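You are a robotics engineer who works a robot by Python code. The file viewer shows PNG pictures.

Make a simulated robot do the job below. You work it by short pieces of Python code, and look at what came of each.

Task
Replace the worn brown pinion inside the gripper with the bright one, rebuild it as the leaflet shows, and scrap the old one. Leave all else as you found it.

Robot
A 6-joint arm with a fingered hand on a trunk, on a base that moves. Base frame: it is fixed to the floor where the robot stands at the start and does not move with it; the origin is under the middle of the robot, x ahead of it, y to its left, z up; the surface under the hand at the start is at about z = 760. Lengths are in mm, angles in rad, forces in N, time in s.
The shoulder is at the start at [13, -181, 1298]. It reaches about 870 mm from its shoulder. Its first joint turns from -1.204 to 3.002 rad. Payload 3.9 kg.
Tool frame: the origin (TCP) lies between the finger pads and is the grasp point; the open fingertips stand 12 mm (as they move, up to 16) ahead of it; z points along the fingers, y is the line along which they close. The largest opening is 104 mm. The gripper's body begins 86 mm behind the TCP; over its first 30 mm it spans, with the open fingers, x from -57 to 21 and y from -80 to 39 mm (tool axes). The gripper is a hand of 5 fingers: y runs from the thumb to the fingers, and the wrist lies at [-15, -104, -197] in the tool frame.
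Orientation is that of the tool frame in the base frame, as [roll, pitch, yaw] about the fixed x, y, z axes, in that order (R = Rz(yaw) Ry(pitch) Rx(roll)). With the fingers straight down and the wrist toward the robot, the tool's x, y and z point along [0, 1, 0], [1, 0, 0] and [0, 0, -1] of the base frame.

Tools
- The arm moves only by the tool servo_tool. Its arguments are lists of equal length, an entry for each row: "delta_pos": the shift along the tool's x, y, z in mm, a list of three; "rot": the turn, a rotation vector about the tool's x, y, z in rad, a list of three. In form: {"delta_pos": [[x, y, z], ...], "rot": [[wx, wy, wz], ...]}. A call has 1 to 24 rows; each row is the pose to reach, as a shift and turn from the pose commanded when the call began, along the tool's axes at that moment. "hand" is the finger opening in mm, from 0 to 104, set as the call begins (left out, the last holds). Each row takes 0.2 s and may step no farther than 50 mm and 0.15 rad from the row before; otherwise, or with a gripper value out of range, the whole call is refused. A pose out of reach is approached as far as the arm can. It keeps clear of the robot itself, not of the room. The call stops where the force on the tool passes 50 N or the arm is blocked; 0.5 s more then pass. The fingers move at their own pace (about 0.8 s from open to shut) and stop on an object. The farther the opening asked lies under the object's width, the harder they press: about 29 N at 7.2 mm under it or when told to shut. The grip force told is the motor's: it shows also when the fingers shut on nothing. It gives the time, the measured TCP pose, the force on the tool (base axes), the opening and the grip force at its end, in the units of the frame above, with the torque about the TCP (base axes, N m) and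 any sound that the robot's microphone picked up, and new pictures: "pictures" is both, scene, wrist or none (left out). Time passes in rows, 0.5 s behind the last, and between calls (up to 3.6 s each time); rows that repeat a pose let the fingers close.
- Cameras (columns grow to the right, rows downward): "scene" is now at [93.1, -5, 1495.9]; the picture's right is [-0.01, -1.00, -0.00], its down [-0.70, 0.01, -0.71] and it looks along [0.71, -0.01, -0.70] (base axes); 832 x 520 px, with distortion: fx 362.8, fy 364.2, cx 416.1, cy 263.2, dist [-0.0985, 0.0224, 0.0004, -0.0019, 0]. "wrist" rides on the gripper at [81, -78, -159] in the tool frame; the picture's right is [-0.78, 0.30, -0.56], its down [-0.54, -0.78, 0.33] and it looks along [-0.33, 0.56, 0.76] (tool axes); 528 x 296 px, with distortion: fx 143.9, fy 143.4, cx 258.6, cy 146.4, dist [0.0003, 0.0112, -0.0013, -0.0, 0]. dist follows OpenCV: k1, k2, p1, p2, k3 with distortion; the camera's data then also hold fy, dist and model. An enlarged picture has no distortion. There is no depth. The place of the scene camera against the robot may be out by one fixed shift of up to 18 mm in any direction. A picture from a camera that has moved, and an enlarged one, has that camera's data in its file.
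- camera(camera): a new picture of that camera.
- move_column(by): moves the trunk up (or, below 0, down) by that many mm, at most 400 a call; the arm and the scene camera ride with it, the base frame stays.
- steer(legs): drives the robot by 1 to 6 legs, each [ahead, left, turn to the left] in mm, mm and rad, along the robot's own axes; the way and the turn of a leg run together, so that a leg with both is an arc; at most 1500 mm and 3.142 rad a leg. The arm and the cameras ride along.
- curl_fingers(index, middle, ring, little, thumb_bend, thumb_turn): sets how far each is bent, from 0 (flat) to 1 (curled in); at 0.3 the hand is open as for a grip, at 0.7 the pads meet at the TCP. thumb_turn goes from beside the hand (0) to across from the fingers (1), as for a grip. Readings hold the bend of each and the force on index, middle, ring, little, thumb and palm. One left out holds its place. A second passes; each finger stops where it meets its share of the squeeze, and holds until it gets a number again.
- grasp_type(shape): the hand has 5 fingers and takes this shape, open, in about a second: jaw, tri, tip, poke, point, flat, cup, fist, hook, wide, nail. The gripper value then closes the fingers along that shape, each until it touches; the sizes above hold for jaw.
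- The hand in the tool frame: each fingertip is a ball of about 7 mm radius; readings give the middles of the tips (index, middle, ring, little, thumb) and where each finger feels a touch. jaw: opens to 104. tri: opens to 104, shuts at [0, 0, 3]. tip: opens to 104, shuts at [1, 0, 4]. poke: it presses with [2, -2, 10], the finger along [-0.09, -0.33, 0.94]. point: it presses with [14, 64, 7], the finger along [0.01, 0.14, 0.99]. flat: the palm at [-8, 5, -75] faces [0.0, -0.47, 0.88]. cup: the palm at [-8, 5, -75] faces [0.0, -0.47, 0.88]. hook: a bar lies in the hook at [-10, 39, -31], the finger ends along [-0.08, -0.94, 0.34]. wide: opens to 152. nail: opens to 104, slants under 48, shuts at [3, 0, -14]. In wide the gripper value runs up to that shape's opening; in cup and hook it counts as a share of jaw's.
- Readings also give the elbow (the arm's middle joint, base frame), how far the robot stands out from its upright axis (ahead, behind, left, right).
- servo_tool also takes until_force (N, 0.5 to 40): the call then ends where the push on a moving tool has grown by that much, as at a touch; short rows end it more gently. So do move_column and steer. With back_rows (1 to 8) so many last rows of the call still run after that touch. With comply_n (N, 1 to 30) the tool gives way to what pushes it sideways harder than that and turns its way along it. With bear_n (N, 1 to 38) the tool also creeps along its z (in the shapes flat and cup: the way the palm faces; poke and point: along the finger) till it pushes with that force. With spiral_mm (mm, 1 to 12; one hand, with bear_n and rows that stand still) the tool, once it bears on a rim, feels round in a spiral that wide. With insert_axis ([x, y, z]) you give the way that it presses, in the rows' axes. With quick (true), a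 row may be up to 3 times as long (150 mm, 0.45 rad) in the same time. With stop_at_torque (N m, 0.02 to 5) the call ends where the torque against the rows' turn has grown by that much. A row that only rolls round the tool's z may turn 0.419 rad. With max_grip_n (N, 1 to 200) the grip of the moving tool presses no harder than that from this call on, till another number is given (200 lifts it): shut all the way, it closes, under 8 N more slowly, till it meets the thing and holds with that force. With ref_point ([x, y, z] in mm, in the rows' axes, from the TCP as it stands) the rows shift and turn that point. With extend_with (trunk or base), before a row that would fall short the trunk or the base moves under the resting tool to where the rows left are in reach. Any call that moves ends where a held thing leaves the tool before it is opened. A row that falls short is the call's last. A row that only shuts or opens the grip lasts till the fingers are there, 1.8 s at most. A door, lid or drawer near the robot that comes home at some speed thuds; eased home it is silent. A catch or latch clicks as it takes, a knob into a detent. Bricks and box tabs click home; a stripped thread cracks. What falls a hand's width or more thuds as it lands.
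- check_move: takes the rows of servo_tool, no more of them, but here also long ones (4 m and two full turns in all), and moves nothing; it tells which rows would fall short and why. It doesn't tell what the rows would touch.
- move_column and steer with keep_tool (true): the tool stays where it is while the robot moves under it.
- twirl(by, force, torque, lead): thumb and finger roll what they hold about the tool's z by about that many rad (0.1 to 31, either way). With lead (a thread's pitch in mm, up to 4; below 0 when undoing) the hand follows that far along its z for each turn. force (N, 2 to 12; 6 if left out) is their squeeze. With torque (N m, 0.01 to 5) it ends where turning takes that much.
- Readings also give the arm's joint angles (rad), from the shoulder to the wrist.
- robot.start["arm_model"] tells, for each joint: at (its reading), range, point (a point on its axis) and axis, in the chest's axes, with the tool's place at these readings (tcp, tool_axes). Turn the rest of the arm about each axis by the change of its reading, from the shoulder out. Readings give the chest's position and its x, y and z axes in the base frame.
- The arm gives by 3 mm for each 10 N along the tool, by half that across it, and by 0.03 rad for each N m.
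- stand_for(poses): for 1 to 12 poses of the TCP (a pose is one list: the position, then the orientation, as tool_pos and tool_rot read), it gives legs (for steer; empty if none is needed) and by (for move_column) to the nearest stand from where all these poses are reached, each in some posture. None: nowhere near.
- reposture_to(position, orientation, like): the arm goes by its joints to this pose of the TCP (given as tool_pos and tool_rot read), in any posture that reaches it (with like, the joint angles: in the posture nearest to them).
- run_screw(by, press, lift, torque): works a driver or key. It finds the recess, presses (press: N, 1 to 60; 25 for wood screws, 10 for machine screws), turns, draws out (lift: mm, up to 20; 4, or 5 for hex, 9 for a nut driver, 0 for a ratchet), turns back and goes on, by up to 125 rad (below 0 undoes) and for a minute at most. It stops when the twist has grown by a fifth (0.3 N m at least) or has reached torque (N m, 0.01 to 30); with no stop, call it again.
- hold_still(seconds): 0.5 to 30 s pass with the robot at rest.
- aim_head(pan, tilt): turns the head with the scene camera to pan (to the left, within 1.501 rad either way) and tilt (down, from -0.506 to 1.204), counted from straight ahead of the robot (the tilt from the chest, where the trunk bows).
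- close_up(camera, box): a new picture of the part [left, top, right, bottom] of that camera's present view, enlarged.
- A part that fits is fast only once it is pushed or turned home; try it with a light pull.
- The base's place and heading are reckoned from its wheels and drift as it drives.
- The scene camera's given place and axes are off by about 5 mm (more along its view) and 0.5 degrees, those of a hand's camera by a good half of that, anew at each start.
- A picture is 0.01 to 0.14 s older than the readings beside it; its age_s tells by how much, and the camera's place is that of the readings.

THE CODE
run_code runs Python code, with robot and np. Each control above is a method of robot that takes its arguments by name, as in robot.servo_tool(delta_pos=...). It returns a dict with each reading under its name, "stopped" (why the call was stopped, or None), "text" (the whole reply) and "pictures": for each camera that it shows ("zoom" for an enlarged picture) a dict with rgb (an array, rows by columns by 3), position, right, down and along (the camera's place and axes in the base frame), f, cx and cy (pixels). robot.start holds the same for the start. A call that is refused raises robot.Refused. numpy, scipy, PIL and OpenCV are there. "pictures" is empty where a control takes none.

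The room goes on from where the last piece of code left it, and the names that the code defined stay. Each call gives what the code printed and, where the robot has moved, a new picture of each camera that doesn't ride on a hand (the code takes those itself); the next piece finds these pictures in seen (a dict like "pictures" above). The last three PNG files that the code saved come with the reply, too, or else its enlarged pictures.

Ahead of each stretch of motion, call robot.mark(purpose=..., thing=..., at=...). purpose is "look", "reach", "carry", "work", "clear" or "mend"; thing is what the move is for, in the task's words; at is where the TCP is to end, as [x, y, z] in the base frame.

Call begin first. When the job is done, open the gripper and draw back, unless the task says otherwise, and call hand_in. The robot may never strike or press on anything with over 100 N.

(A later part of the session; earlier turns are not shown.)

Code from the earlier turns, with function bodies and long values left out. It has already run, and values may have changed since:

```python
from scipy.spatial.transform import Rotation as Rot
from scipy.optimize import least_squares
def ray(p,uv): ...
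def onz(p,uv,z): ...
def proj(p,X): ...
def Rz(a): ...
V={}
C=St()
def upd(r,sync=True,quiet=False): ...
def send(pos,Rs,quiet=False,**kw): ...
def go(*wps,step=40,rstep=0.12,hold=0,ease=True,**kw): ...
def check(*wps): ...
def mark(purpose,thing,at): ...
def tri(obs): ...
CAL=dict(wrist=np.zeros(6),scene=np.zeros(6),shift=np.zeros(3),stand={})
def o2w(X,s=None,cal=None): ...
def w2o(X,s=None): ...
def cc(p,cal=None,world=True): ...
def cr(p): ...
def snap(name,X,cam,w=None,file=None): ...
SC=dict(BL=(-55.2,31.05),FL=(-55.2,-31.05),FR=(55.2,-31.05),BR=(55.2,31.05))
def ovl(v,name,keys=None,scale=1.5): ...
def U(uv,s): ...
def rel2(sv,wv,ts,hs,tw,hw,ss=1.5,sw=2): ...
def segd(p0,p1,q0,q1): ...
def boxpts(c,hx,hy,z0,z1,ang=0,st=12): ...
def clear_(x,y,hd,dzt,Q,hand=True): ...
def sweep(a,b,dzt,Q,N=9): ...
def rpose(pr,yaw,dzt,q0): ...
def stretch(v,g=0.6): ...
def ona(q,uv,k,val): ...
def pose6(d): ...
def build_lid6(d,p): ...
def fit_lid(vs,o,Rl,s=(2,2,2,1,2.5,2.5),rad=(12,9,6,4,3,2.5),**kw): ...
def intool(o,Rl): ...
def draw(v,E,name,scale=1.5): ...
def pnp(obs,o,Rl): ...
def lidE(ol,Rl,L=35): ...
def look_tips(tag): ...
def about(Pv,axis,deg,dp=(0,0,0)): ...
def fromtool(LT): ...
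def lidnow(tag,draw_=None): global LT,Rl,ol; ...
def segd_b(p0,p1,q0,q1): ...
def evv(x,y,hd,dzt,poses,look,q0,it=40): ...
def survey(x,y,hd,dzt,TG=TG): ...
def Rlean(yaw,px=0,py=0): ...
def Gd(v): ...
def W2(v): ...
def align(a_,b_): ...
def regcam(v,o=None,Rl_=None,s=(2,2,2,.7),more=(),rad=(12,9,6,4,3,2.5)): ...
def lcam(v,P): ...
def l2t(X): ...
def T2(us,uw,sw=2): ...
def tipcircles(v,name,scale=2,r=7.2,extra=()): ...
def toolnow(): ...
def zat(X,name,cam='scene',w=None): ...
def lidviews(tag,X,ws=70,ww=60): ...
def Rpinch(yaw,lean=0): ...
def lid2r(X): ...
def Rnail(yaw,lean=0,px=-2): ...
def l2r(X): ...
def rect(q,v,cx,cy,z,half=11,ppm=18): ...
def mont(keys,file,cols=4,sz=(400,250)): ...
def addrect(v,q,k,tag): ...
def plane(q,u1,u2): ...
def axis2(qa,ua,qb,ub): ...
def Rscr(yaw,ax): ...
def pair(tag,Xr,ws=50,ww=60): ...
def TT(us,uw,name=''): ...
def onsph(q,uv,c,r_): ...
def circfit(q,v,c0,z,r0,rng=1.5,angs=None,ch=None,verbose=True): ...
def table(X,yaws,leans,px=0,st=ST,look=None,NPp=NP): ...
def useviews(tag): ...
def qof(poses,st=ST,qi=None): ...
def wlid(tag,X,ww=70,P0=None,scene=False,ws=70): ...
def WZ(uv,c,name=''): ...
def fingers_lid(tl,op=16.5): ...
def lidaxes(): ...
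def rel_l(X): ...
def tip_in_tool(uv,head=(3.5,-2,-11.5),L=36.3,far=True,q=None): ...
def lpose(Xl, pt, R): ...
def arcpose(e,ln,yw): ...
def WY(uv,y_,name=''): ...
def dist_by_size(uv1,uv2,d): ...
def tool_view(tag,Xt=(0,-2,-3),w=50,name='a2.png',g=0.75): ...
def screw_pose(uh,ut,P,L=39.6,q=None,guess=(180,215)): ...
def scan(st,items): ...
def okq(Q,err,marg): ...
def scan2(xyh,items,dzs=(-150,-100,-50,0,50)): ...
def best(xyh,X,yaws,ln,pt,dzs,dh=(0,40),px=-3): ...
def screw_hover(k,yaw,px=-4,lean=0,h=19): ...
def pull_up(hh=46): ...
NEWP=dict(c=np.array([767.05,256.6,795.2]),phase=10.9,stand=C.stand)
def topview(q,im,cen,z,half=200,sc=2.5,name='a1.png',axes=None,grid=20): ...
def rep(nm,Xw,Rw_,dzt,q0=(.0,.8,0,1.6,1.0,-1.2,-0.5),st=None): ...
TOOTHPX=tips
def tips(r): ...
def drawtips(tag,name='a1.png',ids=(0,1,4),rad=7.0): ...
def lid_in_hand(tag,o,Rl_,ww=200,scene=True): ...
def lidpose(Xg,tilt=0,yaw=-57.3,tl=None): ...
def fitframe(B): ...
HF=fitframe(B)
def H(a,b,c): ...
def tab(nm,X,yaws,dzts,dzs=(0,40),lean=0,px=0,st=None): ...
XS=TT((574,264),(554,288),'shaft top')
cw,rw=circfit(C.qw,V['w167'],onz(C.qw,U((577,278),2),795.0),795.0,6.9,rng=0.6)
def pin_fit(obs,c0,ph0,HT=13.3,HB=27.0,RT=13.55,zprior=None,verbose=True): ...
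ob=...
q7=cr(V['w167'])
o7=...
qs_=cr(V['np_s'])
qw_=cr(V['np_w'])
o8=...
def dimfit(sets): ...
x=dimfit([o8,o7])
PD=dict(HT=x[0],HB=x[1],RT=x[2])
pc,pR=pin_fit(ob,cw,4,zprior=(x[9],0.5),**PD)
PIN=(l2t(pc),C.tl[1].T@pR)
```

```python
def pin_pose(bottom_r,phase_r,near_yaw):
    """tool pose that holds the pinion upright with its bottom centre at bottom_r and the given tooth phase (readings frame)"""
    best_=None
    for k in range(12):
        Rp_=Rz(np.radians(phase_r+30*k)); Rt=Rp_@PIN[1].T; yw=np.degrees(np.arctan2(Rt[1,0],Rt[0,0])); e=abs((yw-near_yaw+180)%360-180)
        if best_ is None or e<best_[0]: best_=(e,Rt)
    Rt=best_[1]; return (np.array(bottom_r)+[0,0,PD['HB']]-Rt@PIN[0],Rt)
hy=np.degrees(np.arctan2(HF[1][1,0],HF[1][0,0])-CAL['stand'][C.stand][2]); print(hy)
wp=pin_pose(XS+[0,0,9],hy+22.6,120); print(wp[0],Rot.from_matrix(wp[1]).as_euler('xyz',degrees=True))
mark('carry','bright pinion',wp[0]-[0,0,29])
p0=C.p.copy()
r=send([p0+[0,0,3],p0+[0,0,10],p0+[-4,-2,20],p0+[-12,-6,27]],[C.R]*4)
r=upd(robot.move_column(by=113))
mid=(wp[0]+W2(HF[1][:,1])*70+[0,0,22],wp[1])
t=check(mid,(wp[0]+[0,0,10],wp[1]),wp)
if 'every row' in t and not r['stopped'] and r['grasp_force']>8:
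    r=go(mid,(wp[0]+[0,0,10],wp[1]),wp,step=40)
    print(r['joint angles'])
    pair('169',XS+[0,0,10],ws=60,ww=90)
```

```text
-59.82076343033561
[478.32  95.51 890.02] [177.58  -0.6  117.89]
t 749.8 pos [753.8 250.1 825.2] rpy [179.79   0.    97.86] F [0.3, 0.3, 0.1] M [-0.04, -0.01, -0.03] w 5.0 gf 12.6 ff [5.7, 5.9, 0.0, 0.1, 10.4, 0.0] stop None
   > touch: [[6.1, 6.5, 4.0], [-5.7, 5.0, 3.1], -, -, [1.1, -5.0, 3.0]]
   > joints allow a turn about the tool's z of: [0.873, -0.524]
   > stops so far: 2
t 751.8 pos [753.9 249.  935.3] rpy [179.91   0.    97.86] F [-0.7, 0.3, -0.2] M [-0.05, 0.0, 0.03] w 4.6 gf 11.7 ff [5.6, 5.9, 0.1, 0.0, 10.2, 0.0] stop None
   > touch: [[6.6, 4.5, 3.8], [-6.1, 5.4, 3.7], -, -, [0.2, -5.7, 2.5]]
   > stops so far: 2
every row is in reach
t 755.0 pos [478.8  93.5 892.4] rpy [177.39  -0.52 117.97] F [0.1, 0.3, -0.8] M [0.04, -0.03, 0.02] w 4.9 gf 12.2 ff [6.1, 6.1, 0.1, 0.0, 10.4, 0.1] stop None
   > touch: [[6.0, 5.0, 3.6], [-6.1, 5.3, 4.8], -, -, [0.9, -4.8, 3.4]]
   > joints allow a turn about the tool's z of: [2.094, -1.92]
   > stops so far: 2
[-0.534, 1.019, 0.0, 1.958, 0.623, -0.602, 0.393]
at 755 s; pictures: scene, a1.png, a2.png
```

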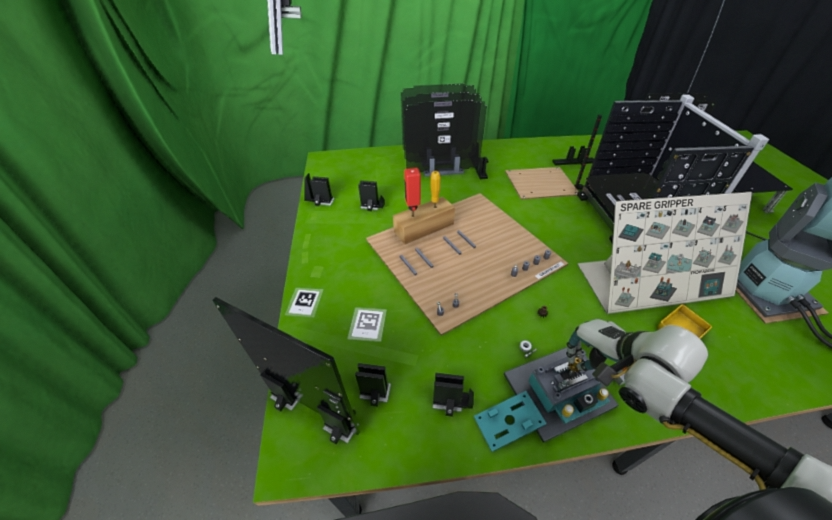

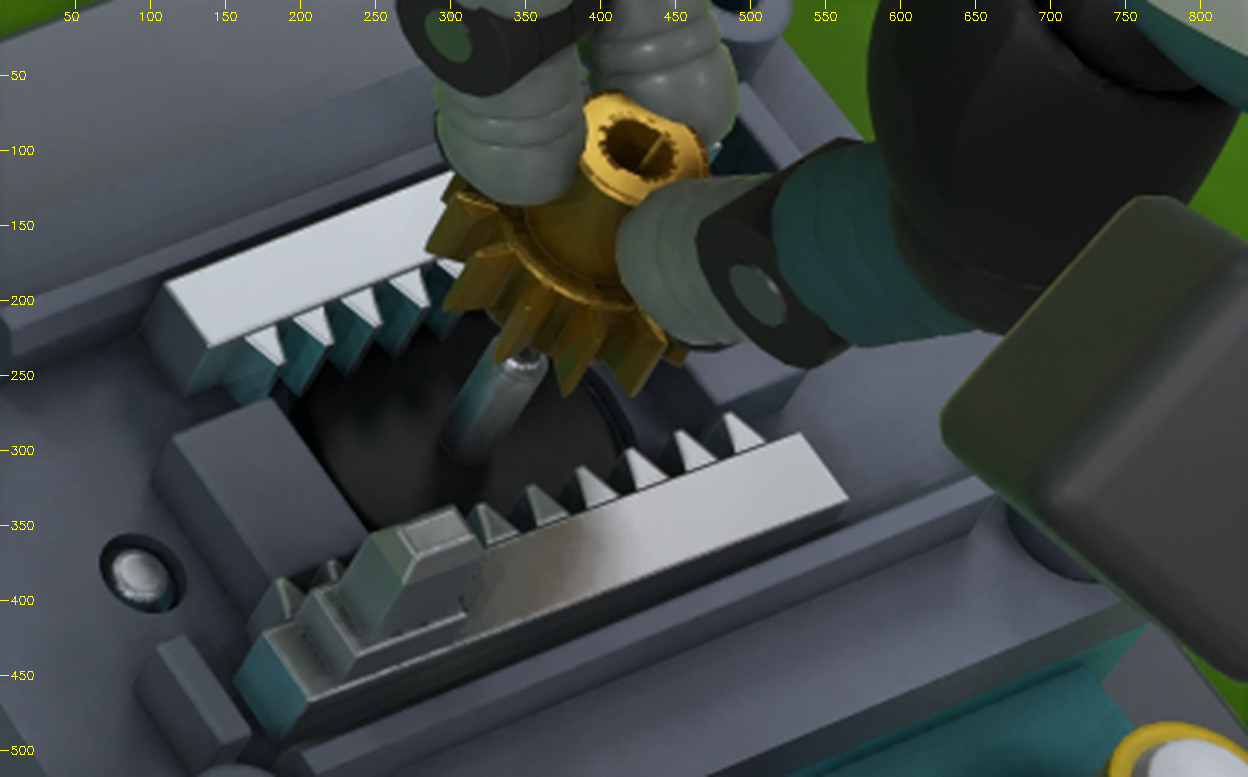

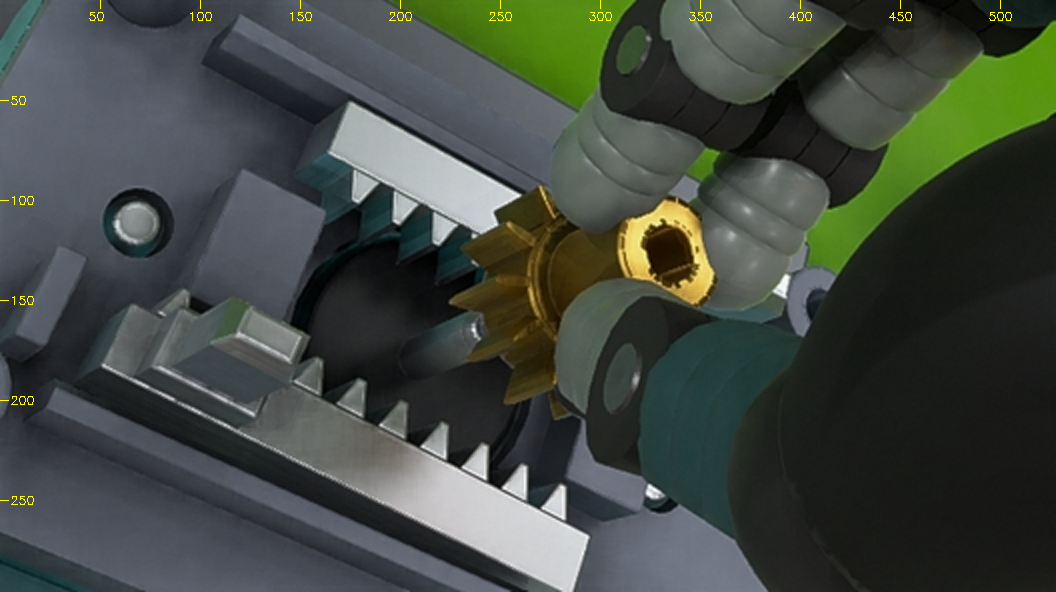

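```python
def tie(pairs):
    """shift both cameras so that they agree on these matched points; gives the points"""
    Xs=[tri([(C.qs,U(a_,1.5)),(C.qw,U(b_,2))])[0] for a_,b_ in pairs]
    for q,j,s_ in ((C.qs,0,1.5),(C.qw,1,2)):
        sh=[]
        for X,pr in zip(Xs,pairs):
            o,v=ray(q,U(pr[j],s_)); sh.append((X-o)-((X-o)@v)*v)
        q['position']=q['position']+np.mean(sh,0); print('shift',np.mean(sh,0).round(2))
    return [tri([(C.qs,U(a_,1.5)),(C.qw,U(b_,2))])[0] for a_,b_ in pairs]
Xs=tie([((523,357),(479,327)),((143,572),(137,221)),((729,413),(563,484)),((482,503),(361,379)),((165,284),(349,102))])
XS2=Xs[0]; print(XS2,XS)
u=(Xs[2]-Xs[3]); print('rack dir',np.degrees(np.arctan2(u[1],u[0])),np.linalg.norm(u))
HR=W2(HF[1]); print([((X-XS2)@HR).round(1) for X in Xs])
ob=[(C.qs,1.5,'b',u) for u in [(424,249),(443,309),(494,365),(565,396),(632,395),(682,366)]]+[(C.qs,1.5,'h',(640,149)),(C.qw,2,'h',(669,251))]+[(C.qw,2,'b',u) for u in [(494,214),(460,248),(449,302),(467,360),(504,404),(558,419)]]+[(C.qw,2,'t',u) for u in [(541,186),(507,222)]]
pc,pR=pin_fit(ob,XS+[0,0,37],23,**PD); bot=pc-PD['HB']*pR[:,2]; print('bottom - shaft',(bot-XS2).round(2),'in housing',((bot-XS2)@HR).round(2),'want phase',(hy+22.6)%30)
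```

```text
shift [-0.4  -0.09 -0.2 ]
shift [0.4  0.09 0.2 ]
[475.77  96.84 857.18] [478.62  96.41 855.22]
rack dir -60.69727827743648 32.1145641891216
[array([0., 0., 0.]), array([-40.6,   0.9, -21.7]), array([ 23. ,  -9.8, -10.6]), array([-9.1, -9.3, -9.3]), array([-24.1,  24.6, -11. ])]
hub top [482.07  94.42 890.91] tilt [-0.3  1.6] phase 23.5 rms 0.17 bottom [481.33  94.28 864.07]
bottom - shaft [ 5.56 -2.56  6.89] in housing [5.01 3.52 6.89] want phase 22.77923656966439
at 755 s; pictures: none, as the robot has not moved
```

```python
c=snap('w169L',w2o(H(0,-5,-5)),'wrist',w=170); ovl(c,'a2.png',keys=['x'],scale=2)
a=snap('s169L',w2o(H(0,0,-5)),'scene',w=90); ovl(a,'a1.png',keys=['x'])
print(l2t(pc),C.tl[0])
```

```text
[-0.36  2.35  0.01] [479.83  93.65 890.82]
at 755 s; pictures: a2.png, a1.png
```

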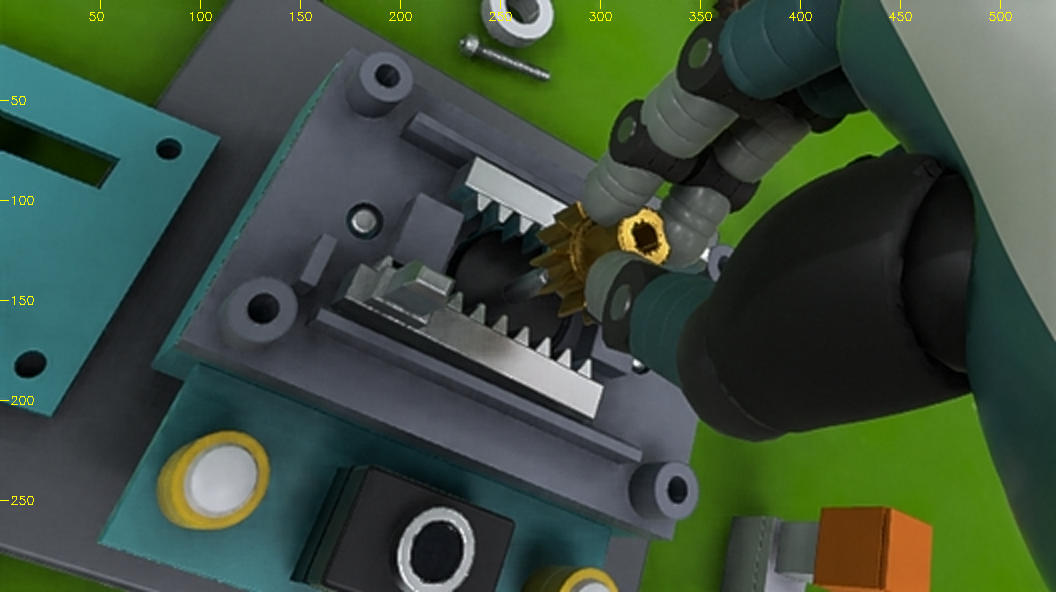

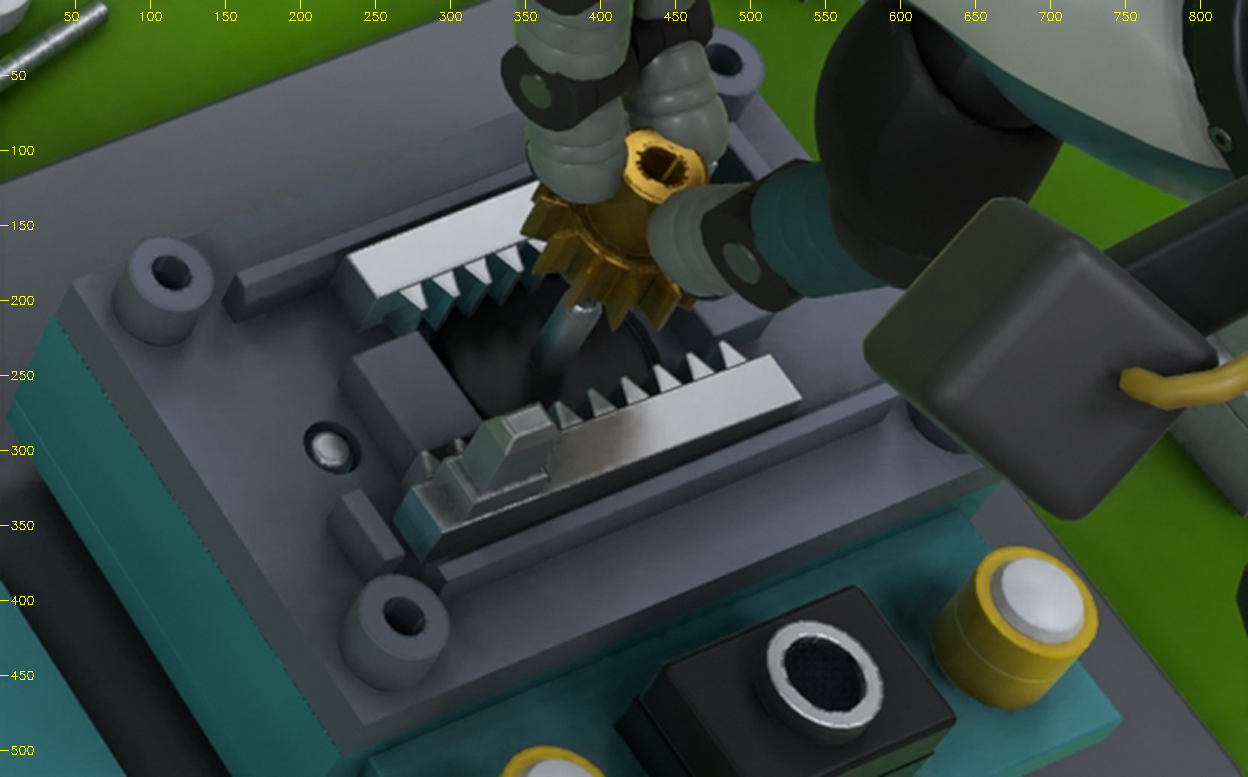

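```python
def reghouse(v,keys,P0=None,sz=2.0,verbose=True):
    P=HF if P0 is None else P0; q=cc(v); uv={}
    for it in range(2):
        ql=lcam(v,P)
        for k in keys:
            c_,r_=circfit(ql,v,(*SC[k],0),-4.6,3.13,rng=2.0 if it==0 else 0.7,verbose=False); uv[k]=proj(ql,c_)
            if it==1 and verbose: print(k,c_[:2].round(2),round(r_,2),end='; ')
        def res(x):
            R=Rz(np.radians(x[3])); out=[]
            for k in keys:
                X=x[:3]+R@np.array([*SC[k],-4.6]); out+=list((proj(q,X)-uv[k])*np.linalg.norm(X-q['position'])/q['f']/0.1)
            return np.r_[out,(x[2]-852.3)/sz]
        s_=least_squares(res,[*P[0],np.degrees(np.arctan2(P[1][1,0],P[1][0,0]))]); P=(s_.x[:3],Rz(np.radians(s_.x[3])))
    if verbose: print(s_.x.round(2),'res',(np.abs(s_.fun[:-1]).max()*.1).round(2))
    return P
Pw=reghouse(V['w169L'],('FL','BL','FR')); Ps=reghouse(V['s169L'],('FL','BL'),sz=0.02)
C.qs=lcam(V['s169'],Ps); C.qw=lcam(V['w169'],Pw); p,R=toolnow(); C.tl=((o2w(p)-Pw[0])@Pw[1],Pw[1].T@Rz(CAL['stand'][C.stand][2])@R); C.Pw=Pw
print('tool',C.tl[0],'hub by grip',C.tl[0]+C.tl[1]@PIN[0])
T2((523,357),(479,327)); T2((143,572),(137,221)); T2((729,413),(563,484)); T2((482,503),(361,379))
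for z in (2,3,4): print(z,onz(C.qs,U((523,357),1.5),z),onz(C.qw,U((479,327),2),z))
ob2=[(C.qs if s_==1.5 else C.qw,s_,k,u) for q,s_,k,u in ob]
pc,pR=pin_fit(ob2,[0,0,38],23,**PD)
pc2,pR2=pin_fit(ob2,[0,0,38],23,zprior=((C.tl[0]+C.tl[1]@PIN[0])[2]-0.3,0.1),**PD)
```

```text
FL [-55.17 -31.1 ] 3.11; BL [-55.19  31.12] 3.07; FR [ 55.15 -31.05] 3.08; [464.39 110.44 851.24 -58.06] res 0.06
FL [-55.18 -30.96] 3.13; BL [-55.22  30.95] 3.14; [465.14 110.69 852.3  -57.98] res 0.1
tool [ 3.07  1.23 39.58] hub by grip [ 2.44  1.94 40.62]
lid [-1.6 -0.9  4.9] tool [ 4.3 -3.8 34.6] err 0.1
lid [-42.4  -0.1 -16.7] tool [44.9 -5.6 56.5] err 0.1
lid [ 21.9 -10.4  -6.5] tool [-19.7 -12.9  45.3] err 0.2
lid [-10.6 -10.1  -4.6] tool [ 12.8 -13.8  43.8] err 0.1
2 [ 0.12 -0.04  2.  ] [-0.34  0.47  2.  ]
3 [-0.5  -0.36  3.  ] [-0.75  0.05  3.  ]
4 [-1.12 -0.69  4.  ] [-1.16 -0.36  4.  ]
hub top [ 6.71  4.89 36.29] tilt [-7.6  8.7] phase 18.5 rms 0.99 bottom [2.66 1.37 9.98]
hub top [ 2.84  2.74 40.16] tilt [-1.3  0.3] phase 23.2 rms 0.24 bottom [ 2.68  2.12 13.32]
at 755 s; pictures: none, as the robot has not moved
```

```python
La=lidaxes(); bot=pc2-PD['HB']*pR2[:,2]
botr=C.p+La@(bot-C.tl[0])
w=about(botr,La[:,0],1.0,La@(np.array([-0.1,0.1,4.6])-bot-[0.15,0.1,0]))
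mark('carry','bright pinion',w[0]-[0,0,21])
r=go(w,step=5)
def hviews(tag,Xh,ws=50,ww=80,kw=('FL','BL','FR'),ks=('FL','BL')):
    B_=snap('wL'+tag,w2o(H(0,-5,-5)),'wrist',w=190); A_=snap('sL'+tag,w2o(H(0,0,-5)),'scene',w=100)
    a=snap('s'+tag,w2o(H(*Xh)),'scene',w=ws); c=snap('w'+tag,w2o(H(*Xh)),'wrist',w=ww)
    Pw=reghouse(B_,kw,P0=C.Pw); Ps=reghouse(A_,ks,sz=0.02)
    C.qs=lcam(a,Ps); C.qw=lcam(c,Pw); p,R=toolnow(); C.tl=((o2w(p)-Pw[0])@Pw[1],Pw[1].T@Rz(CAL['stand'][C.stand][2])@R); C.Pw=Pw
    for v,n_,s_ in ((a,'a1.png',1.5),(c,'a2.png',2)):
        v2=dict(v); v2['rgb']=stretch(v,0.7); ovl(v2,n_,keys=['x'],scale=s_)
    print('tool',C.tl[0].round(2))
PINH=(l2t(pc2),C.tl[1].T@pR2)
hviews('170',(0,0,8)); print('bottom by grip',(C.tl[0]+C.tl[1]@(PINH[0]-PD['HB']*PINH[1][:,2])).round(2))
```

```text
t 755.8 pos [475.4  95.9 882.1] rpy [176.47  -0.63 117.97] F [-0.2, 0.2, 0.4] M [0.0, -0.01, 0.0] w 4.9 gf 12.4 ff [6.1, 6.1, 0.0, 0.1, 10.4, 0.0] stop None
   > touch: [[6.7, 4.5, 3.6], [-6.1, 5.4, 4.0], -, -, [0.6, -4.8, 3.2]]
   > joints allow a turn about the tool's z of: [2.269, -1.92]
   > stops so far: 2
FL [-55.16 -31.07] 3.09; BL [-55.21  31.11] 3.08; FR [ 55.17 -31.07] 3.03; [464.58 110.82 852.02 -58.02] res 0.05
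FL [-55.18 -30.99] 3.11; BL [-55.22  30.97] 3.13; [465.02 110.76 852.3  -58.02] res 0.08
tool [-0.24 -0.8  29.51]
bottom by grip [-0.67  0.47  3.26]
at 756 s; pictures: scene, a1.png, a2.png
```

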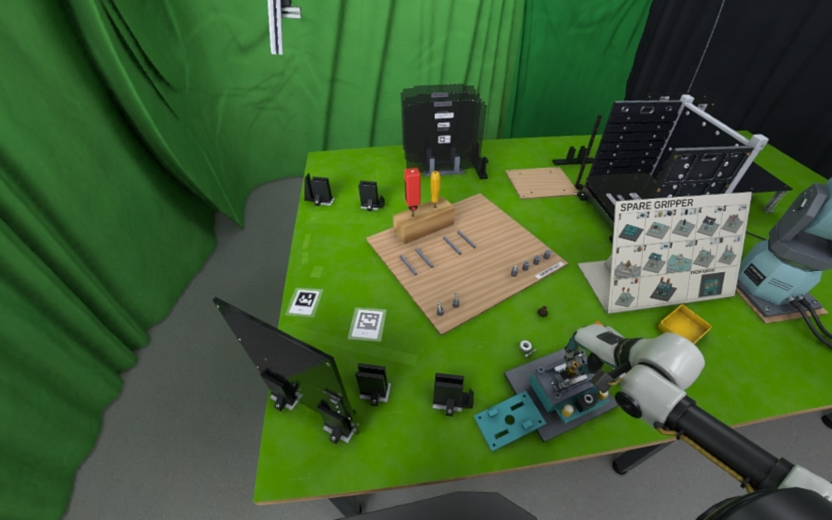

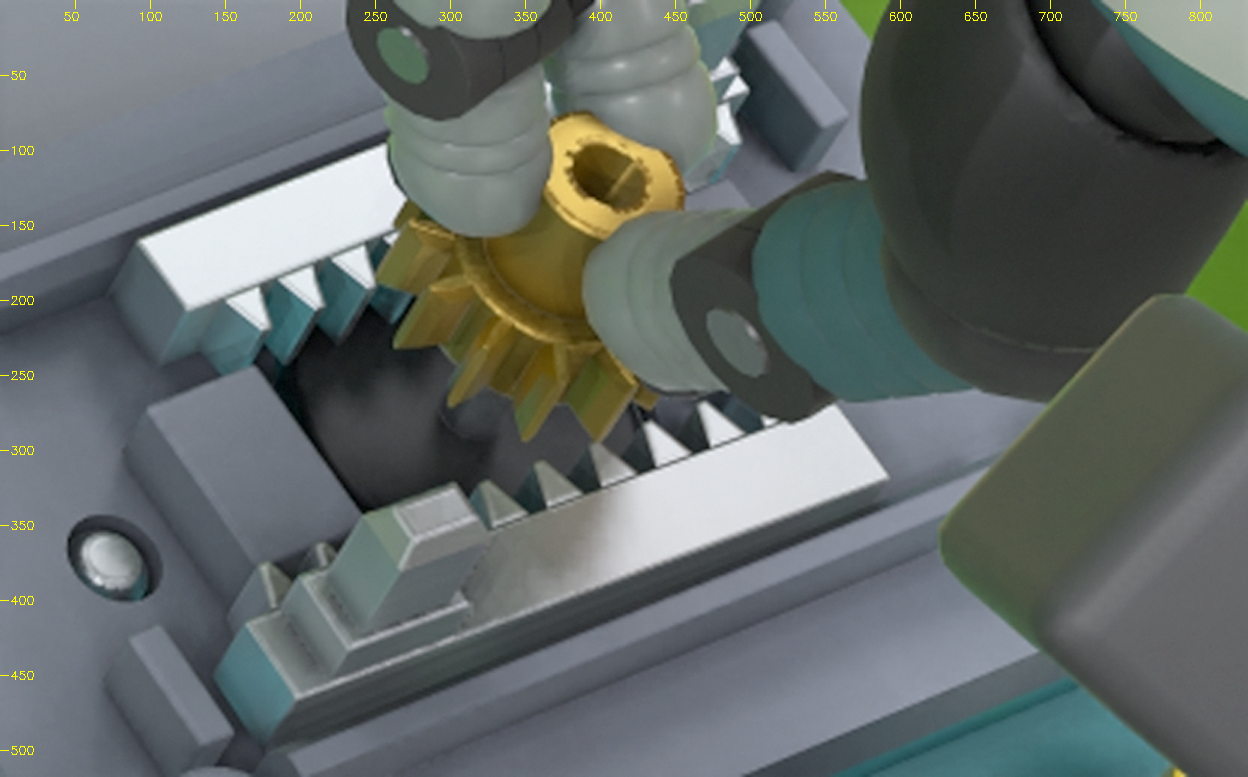

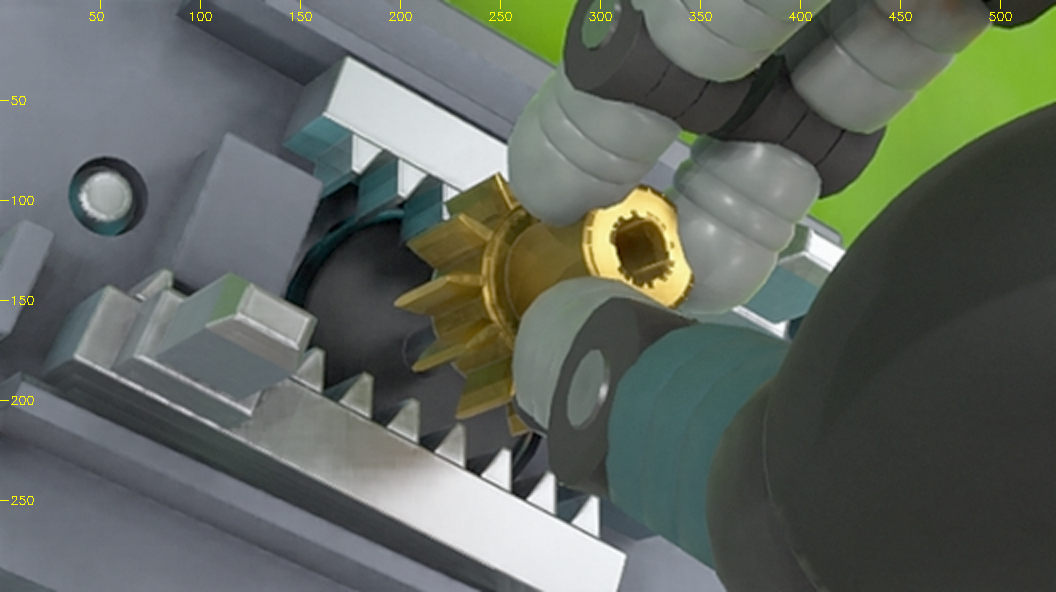

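```python
ob=[(C.qs,1.5,'b',u) for u in [(374,283),(393,348),(447,407),(526,441),(598,442),(653,410)]]+[(C.qs,1.5,'h',(609,175)),(C.qw,2,'h',(640,247))]+[(C.qw,2,'b',u) for u in [(445,205),(407,244),(394,304),(413,370),(456,419),(514,436)]]+[(C.qw,2,'t',u) for u in [(499,174),(461,213)]]
pc,pR=pin_fit(ob,[0,0,30],23,zprior=(30.0,0.1),**PD); bot=pc-PD['HB']*pR[:,2]
La=lidaxes(); d=La@np.array([-bot[0],-bot[1],0]); print(d)
if np.linalg.norm(d)<1.6:
    p0=C.p+d*0.9
    mark('carry','bright pinion',p0-[0,0,20])
    r=send([p0+[0,0,-z] for z in (0.3,2,4,6.5,9,12)],[C.R]*6,until_force=3.5)
    hviews('171',(0,0,0)); print('bottom by grip',(C.tl[0]+C.tl[1]@(PINH[0]-PD['HB']*PINH[1][:,2])).round(2))
```

```text
hub top [-0.24  0.97 29.8 ] tilt [-1.1  0.7] phase 22.9 rms 0.25 bottom [-0.58  0.43  2.96]
[-0.08 -0.72  0.  ]
t 757.8 pos [475.5  96.  874.7] rpy [176.47  -0.57 117.97] F [0.6, 0.9, 0.3] M [-0.01, -0.02, -0.02] w 4.9 gf 11.9 ff [6.6, 7.0, 0.0, 0.0, 10.8, 0.0] stop stopped in row 6: the force on the tool changed by as much as was asked; the commanded pose now lies on the row's line, as far along as the tool got
   > touch: [[5.7, 6.0, 4.1], [-6.9, 4.6, 4.0], -, -, [0.5, -3.6, 2.6]]
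   > joints allow a turn about the tool's z of: [2.269, -1.92]
   > stops so far: 2
   > stopped in row 6: the force on the tool changed by as much as was asked; the commanded pose now lies on the row's line, as far along as the tool got
FL [-55.21 -31.08] 3.08; BL [-55.17  31.1 ] 3.05; FR [ 55.2  -31.04] 3.08; [466.17 110.97 852.17 -58.  ] res 0.04
FL [-55.18 -30.96] 3.12; BL [-55.23  30.95] 3.14; [464.95 110.83 852.3  -58.02] res 0.11
tool [-0.74 -1.43 20.96]
bottom by grip [-1.13 -0.13 -5.28]
at 758 s; pictures: scene, a1.png, a2.png
```

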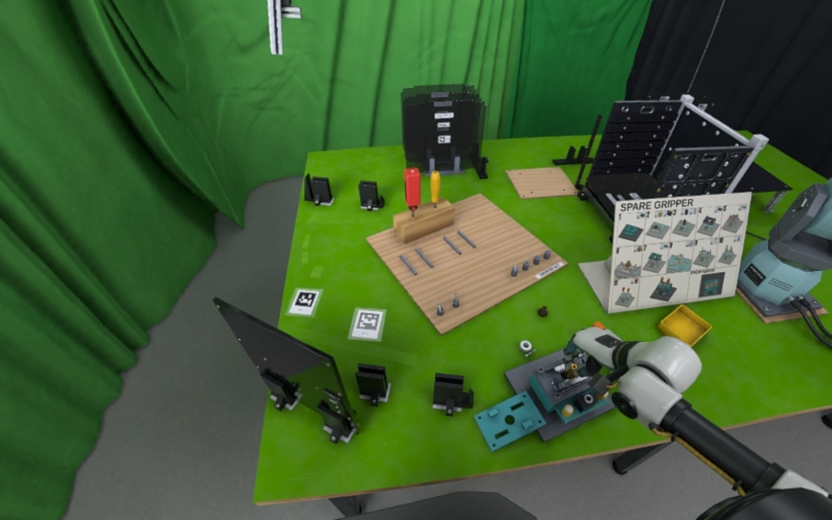

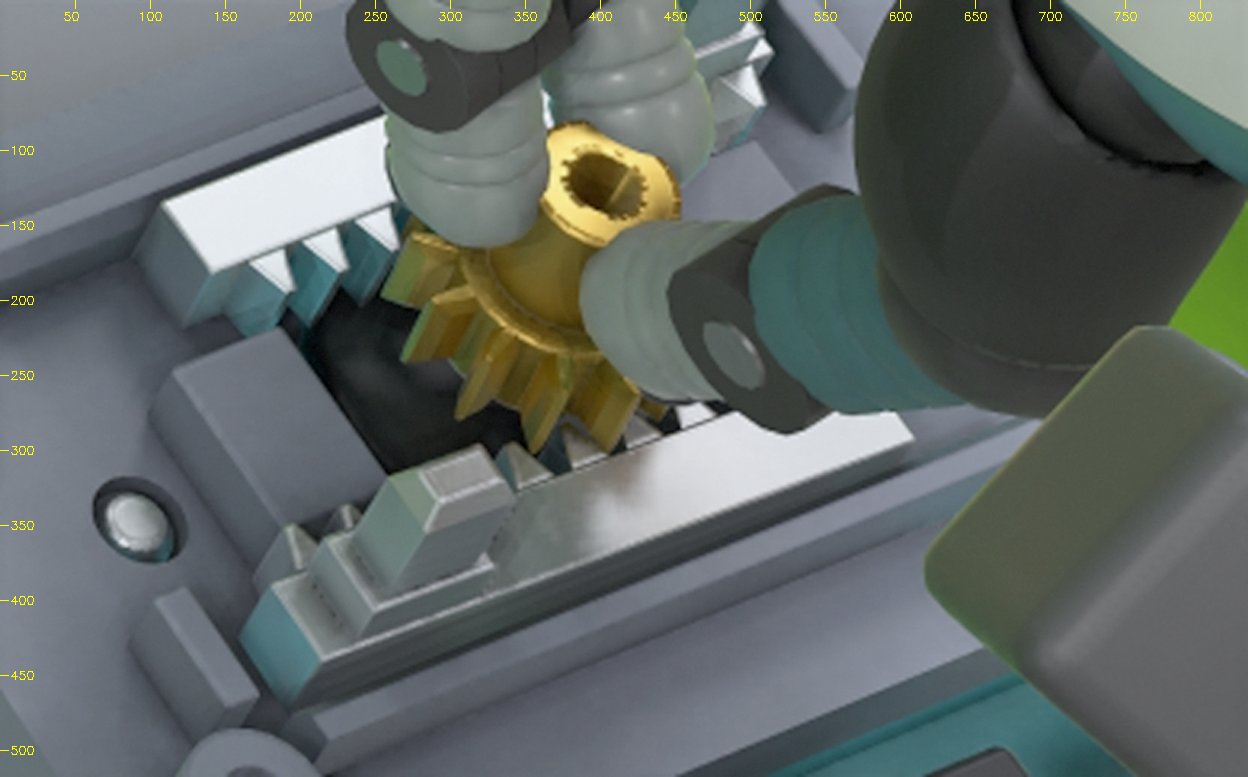

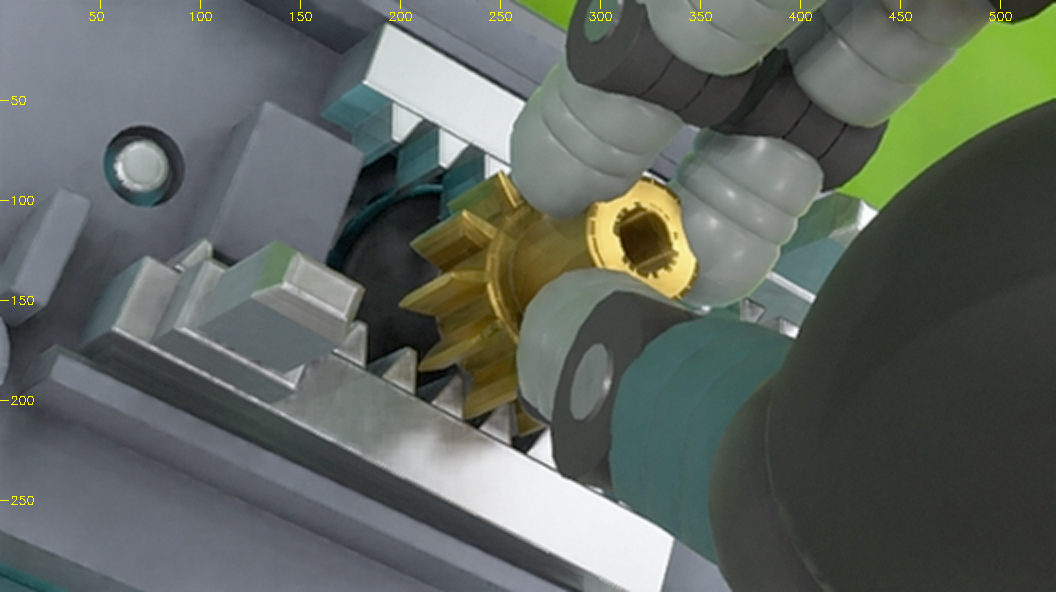

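```python
ob=[(C.qs,1.5,'b',u) for u in [(382,297),(401,361),(456,420),(533,453),(607,451),(659,420)]]+[(C.qs,1.5,'h',(604,186)),(C.qw,2,'h',(646,239))]+[(C.qw,2,'b',u) for u in [(447,205),(411,245),(399,305),(418,369),(463,418),(519,434)]]+[(C.qw,2,'t',u) for u in [(502,171),(464,210)]]
pc,pR=pin_fit(ob,[0,0,22],23,zprior=(21.8,0.15),**PD)
for uv in ((569,421),(626,417),(512,443)): print(onz(C.qs,U(uv,1.5),-4.7).round(1))
for uv in ((293,293),(348,270),(398,248)): print(onz(C.qs,U(uv,1.5),-4.7).round(1))
```

```text
hub top [-0.73  0.6  21.47] tilt [-2.7 -0.1] phase 23.1 rms 0.19 bottom [-0.67 -0.68 -5.35]
[ -3.7 -10.2  -4.7]
[  1.7 -11.8  -4.7]
[-10.3 -10.1  -4.7]
[-20.4  10.6  -4.7]
[-13.9  10.7  -4.7]
[-7.8 10.9 -4.7]
at 758 s; pictures: none, as the robot has not moved
```

```python
La=lidaxes(); bot=pc-PD['HB']*pR[:,2]; botr=C.p+La@(bot-C.tl[0])
w=about(botr,La[:,0],1.5,La@np.array([0.6,0.3,0]))
mark('work','bright pinion',w[0]-[0,0,12])
r=send([w[0]+[0,0,-z] for z in (0.3,2.5,5,8,10.5,12.5,14)],[w[1]]*7,until_force=5)
hviews('172',(0,0,-2)); print('bottom by grip',(C.tl[0]+C.tl[1]@(PINH[0]-PD['HB']*PINH[1][:,2])).round(2))
```

```text
t 759.1 pos [476.   95.7 874.2] rpy [174.69  -0.8  118.03] F [1.1, 0.0, 1.3] M [-0.01, 0.05, -0.02] w 5.2 gf 11.9 ff [8.3, 8.7, 0.1, 0.0, 11.4, 0.0] stop stopped in row 4: the force on the tool changed by as much as was asked; the commanded pose now lies on the row's line, as far along as the tool got
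   > touch: [[4.8, 6.0, 4.3], [-4.9, 6.5, 4.7], -, -, [0.8, -5.1, 3.3]]
   > joints allow a turn about the tool's z of: [2.269, -2.094]
   > stops so far: 2
   > stopped in row 4: the force on the tool changed by as much as was asked; the commanded pose now lies on the row's line, as far along as the tool got
FL [-55.18 -31.06] 3.08; BL [-55.21  31.07] 3.07; FR [ 55.17 -31.06] 3.03; [465.42 109.69 851.5  -58.04] res 0.02
FL [-55.18 -30.98] 3.12; BL [-55.22  30.97] 3.13; [465.01 110.84 852.3  -58.02] res 0.08
tool [-0.21 -1.14 20.54]
bottom by grip [-0.77  1.   -5.65]
at 759 s; pictures: scene, a1.png, a2.png
```

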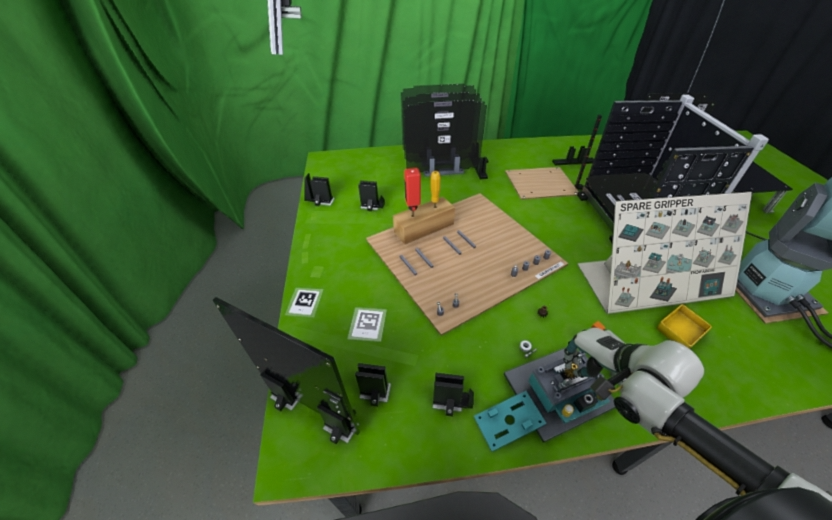

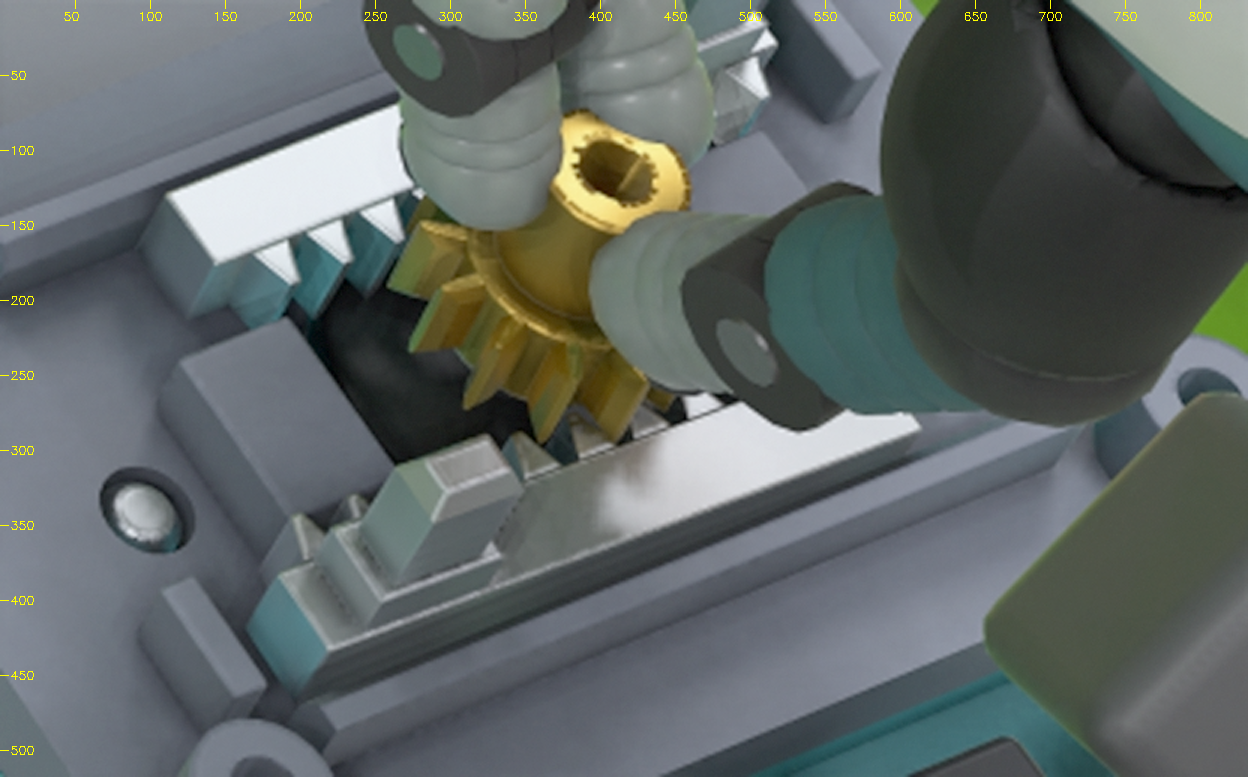

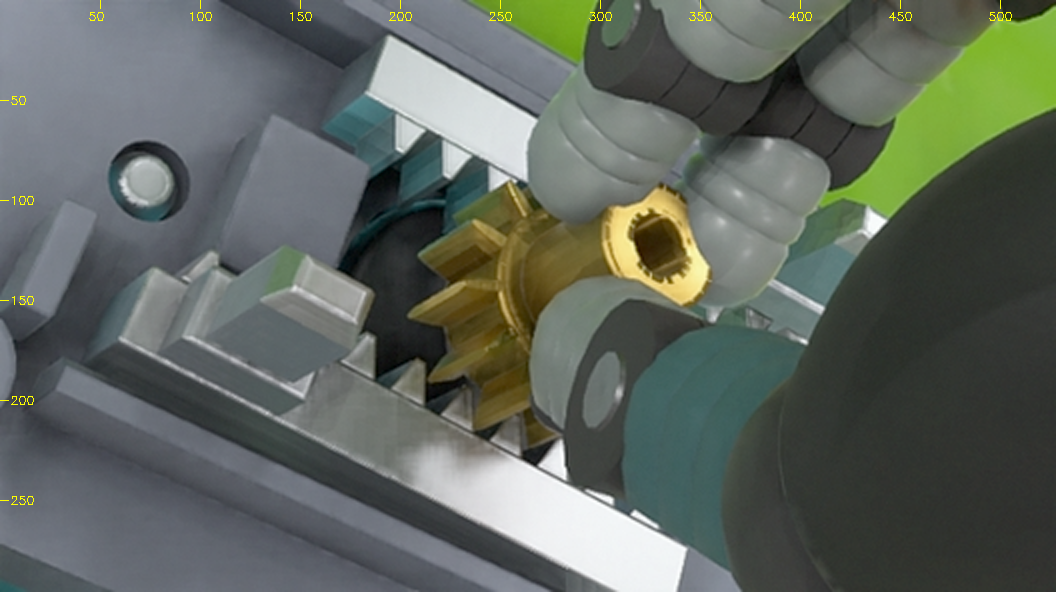

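```python
a=snap('s173',w2o(H(-3,-10,-3)),'scene',w=24); c=snap('w173',w2o(H(-3,-9,-3)),'wrist',w=36)
for v,n_,s_ in ((a,'a1.png',1.5),(c,'a2.png',2)):
    v2=dict(v); v2['rgb']=stretch(v,0.7); ovl(v2,n_,keys=['x'],scale=s_)
ob=[(C.qs,1.5,'b',u) for u in [(388,286),(408,351),(463,410),(541,443),(615,442),(668,411)]]+[(C.qs,1.5,'h',(614,172)),(C.qw,2,'h',(658,245))]+[(C.qw,2,'b',u) for u in [(453,216),(418,256),(407,316),(427,381),(475,430),(528,447)]]+[(C.qw,2,'t',u) for u in [(512,180),(474,219)]]
pc,pR=pin_fit(ob,[0,0,22],23,zprior=(22.1,0.15),**PD)
```

```text
hub top [-0.4   0.67 21.67] tilt [-3.1  1. ] phase 23.2 rms 0.24 bottom [-0.86 -0.8  -5.14]
at 759 s; pictures: a1.png, a2.png
```

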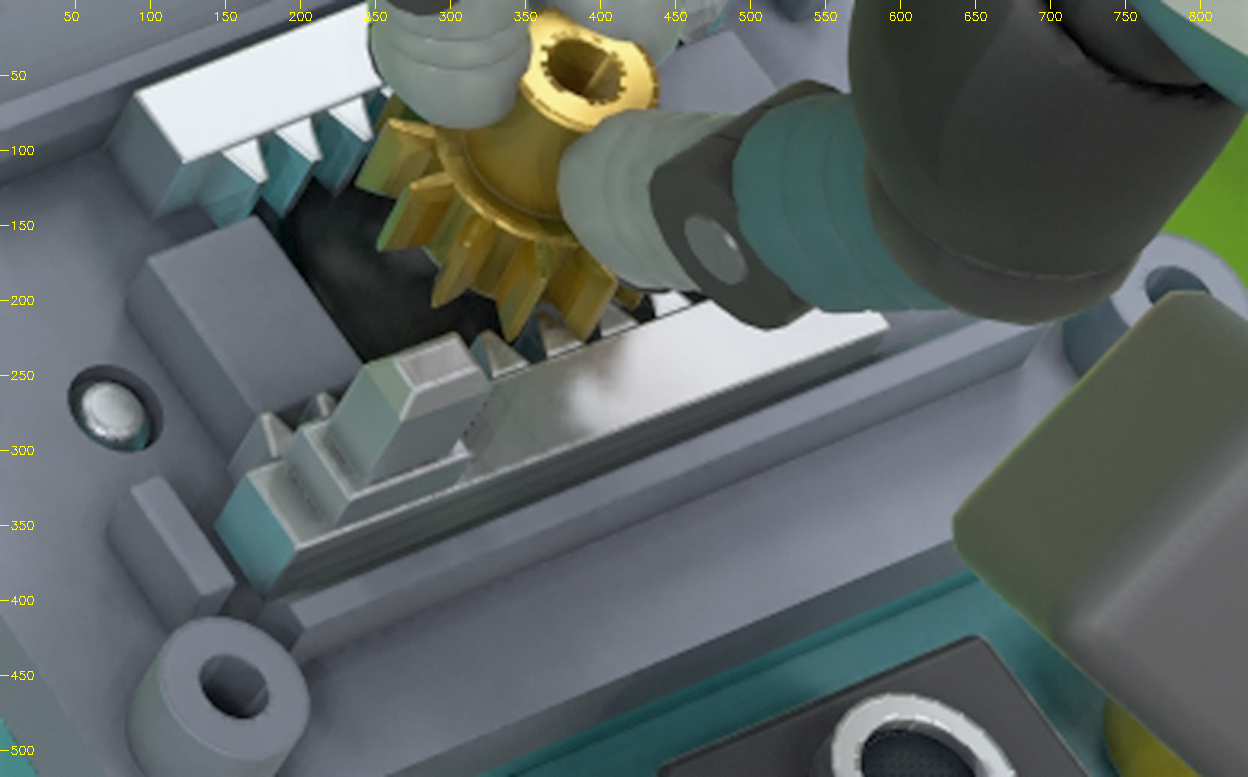

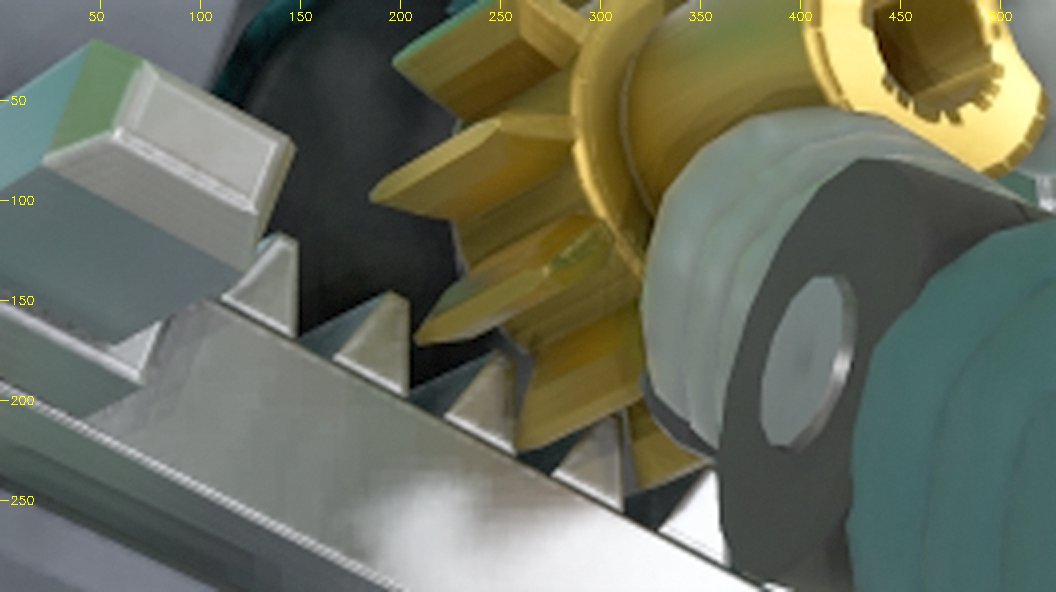

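```python
La=lidaxes(); botr=C.p+La@(pc-PD['HB']*pR[:,2]-C.tl[0])
w=about(botr,[0,0,1],1.0,La@np.array([0.8,-0.1,0]))
mark('work','bright pinion',w[0]-[0,0,12])
r=send([w[0]+[0,0,z] for z in (1.2,1.0,-1,-3.5,-6.5,-9.5,-12,-14)],[w[1]]*8,until_force=5)
hviews('174',(0,0,-2)); print('bottom by grip',(C.tl[0]+C.tl[1]@(PINH[0]-PD['HB']*PINH[1][:,2])).round(2))
```

```text
t 761.5 pos [476.7  94.6 863.2] rpy [174.75  -0.52 119.18] F [0.0, 0.8, 2.0] M [0.0, -0.02, -0.02] w 5.9 gf 12.1 ff [8.2, 8.8, 0.1, 0.0, 11.8, 0.0] stop stopped in row 8: the force on the tool changed by as much as was asked; the commanded pose now lies on the row's line, as far along as the tool got
   > touch: [[4.9, 5.5, 3.8], [-5.2, 5.7, 6.0], -, -, [0.4, -4.7, 2.8]]
   > joints allow a turn about the tool's z of: [2.443, -2.094]
   > stops so far: 2
   > stopped in row 8: the force on the tool changed by as much as was asked; the commanded pose now lies on the row's line, as far along as the tool got
FL [-55.2  -31.06] 3.1; BL [-55.18  31.07] 3.06; FR [ 55.19 -31.04] 3.03; [465.01 111.47 852.68 -57.96] res 0.02
FL [-55.18 -30.99] 3.11; BL [-55.22  30.97] 3.13; [464.97 110.76 852.3  -58.02] res 0.08
tool [ 0.54 -1.92  8.8 ]
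bottom by grip [  0.19   0.2  -17.39]
at 761 s; pictures: scene, a1.png, a2.png
```

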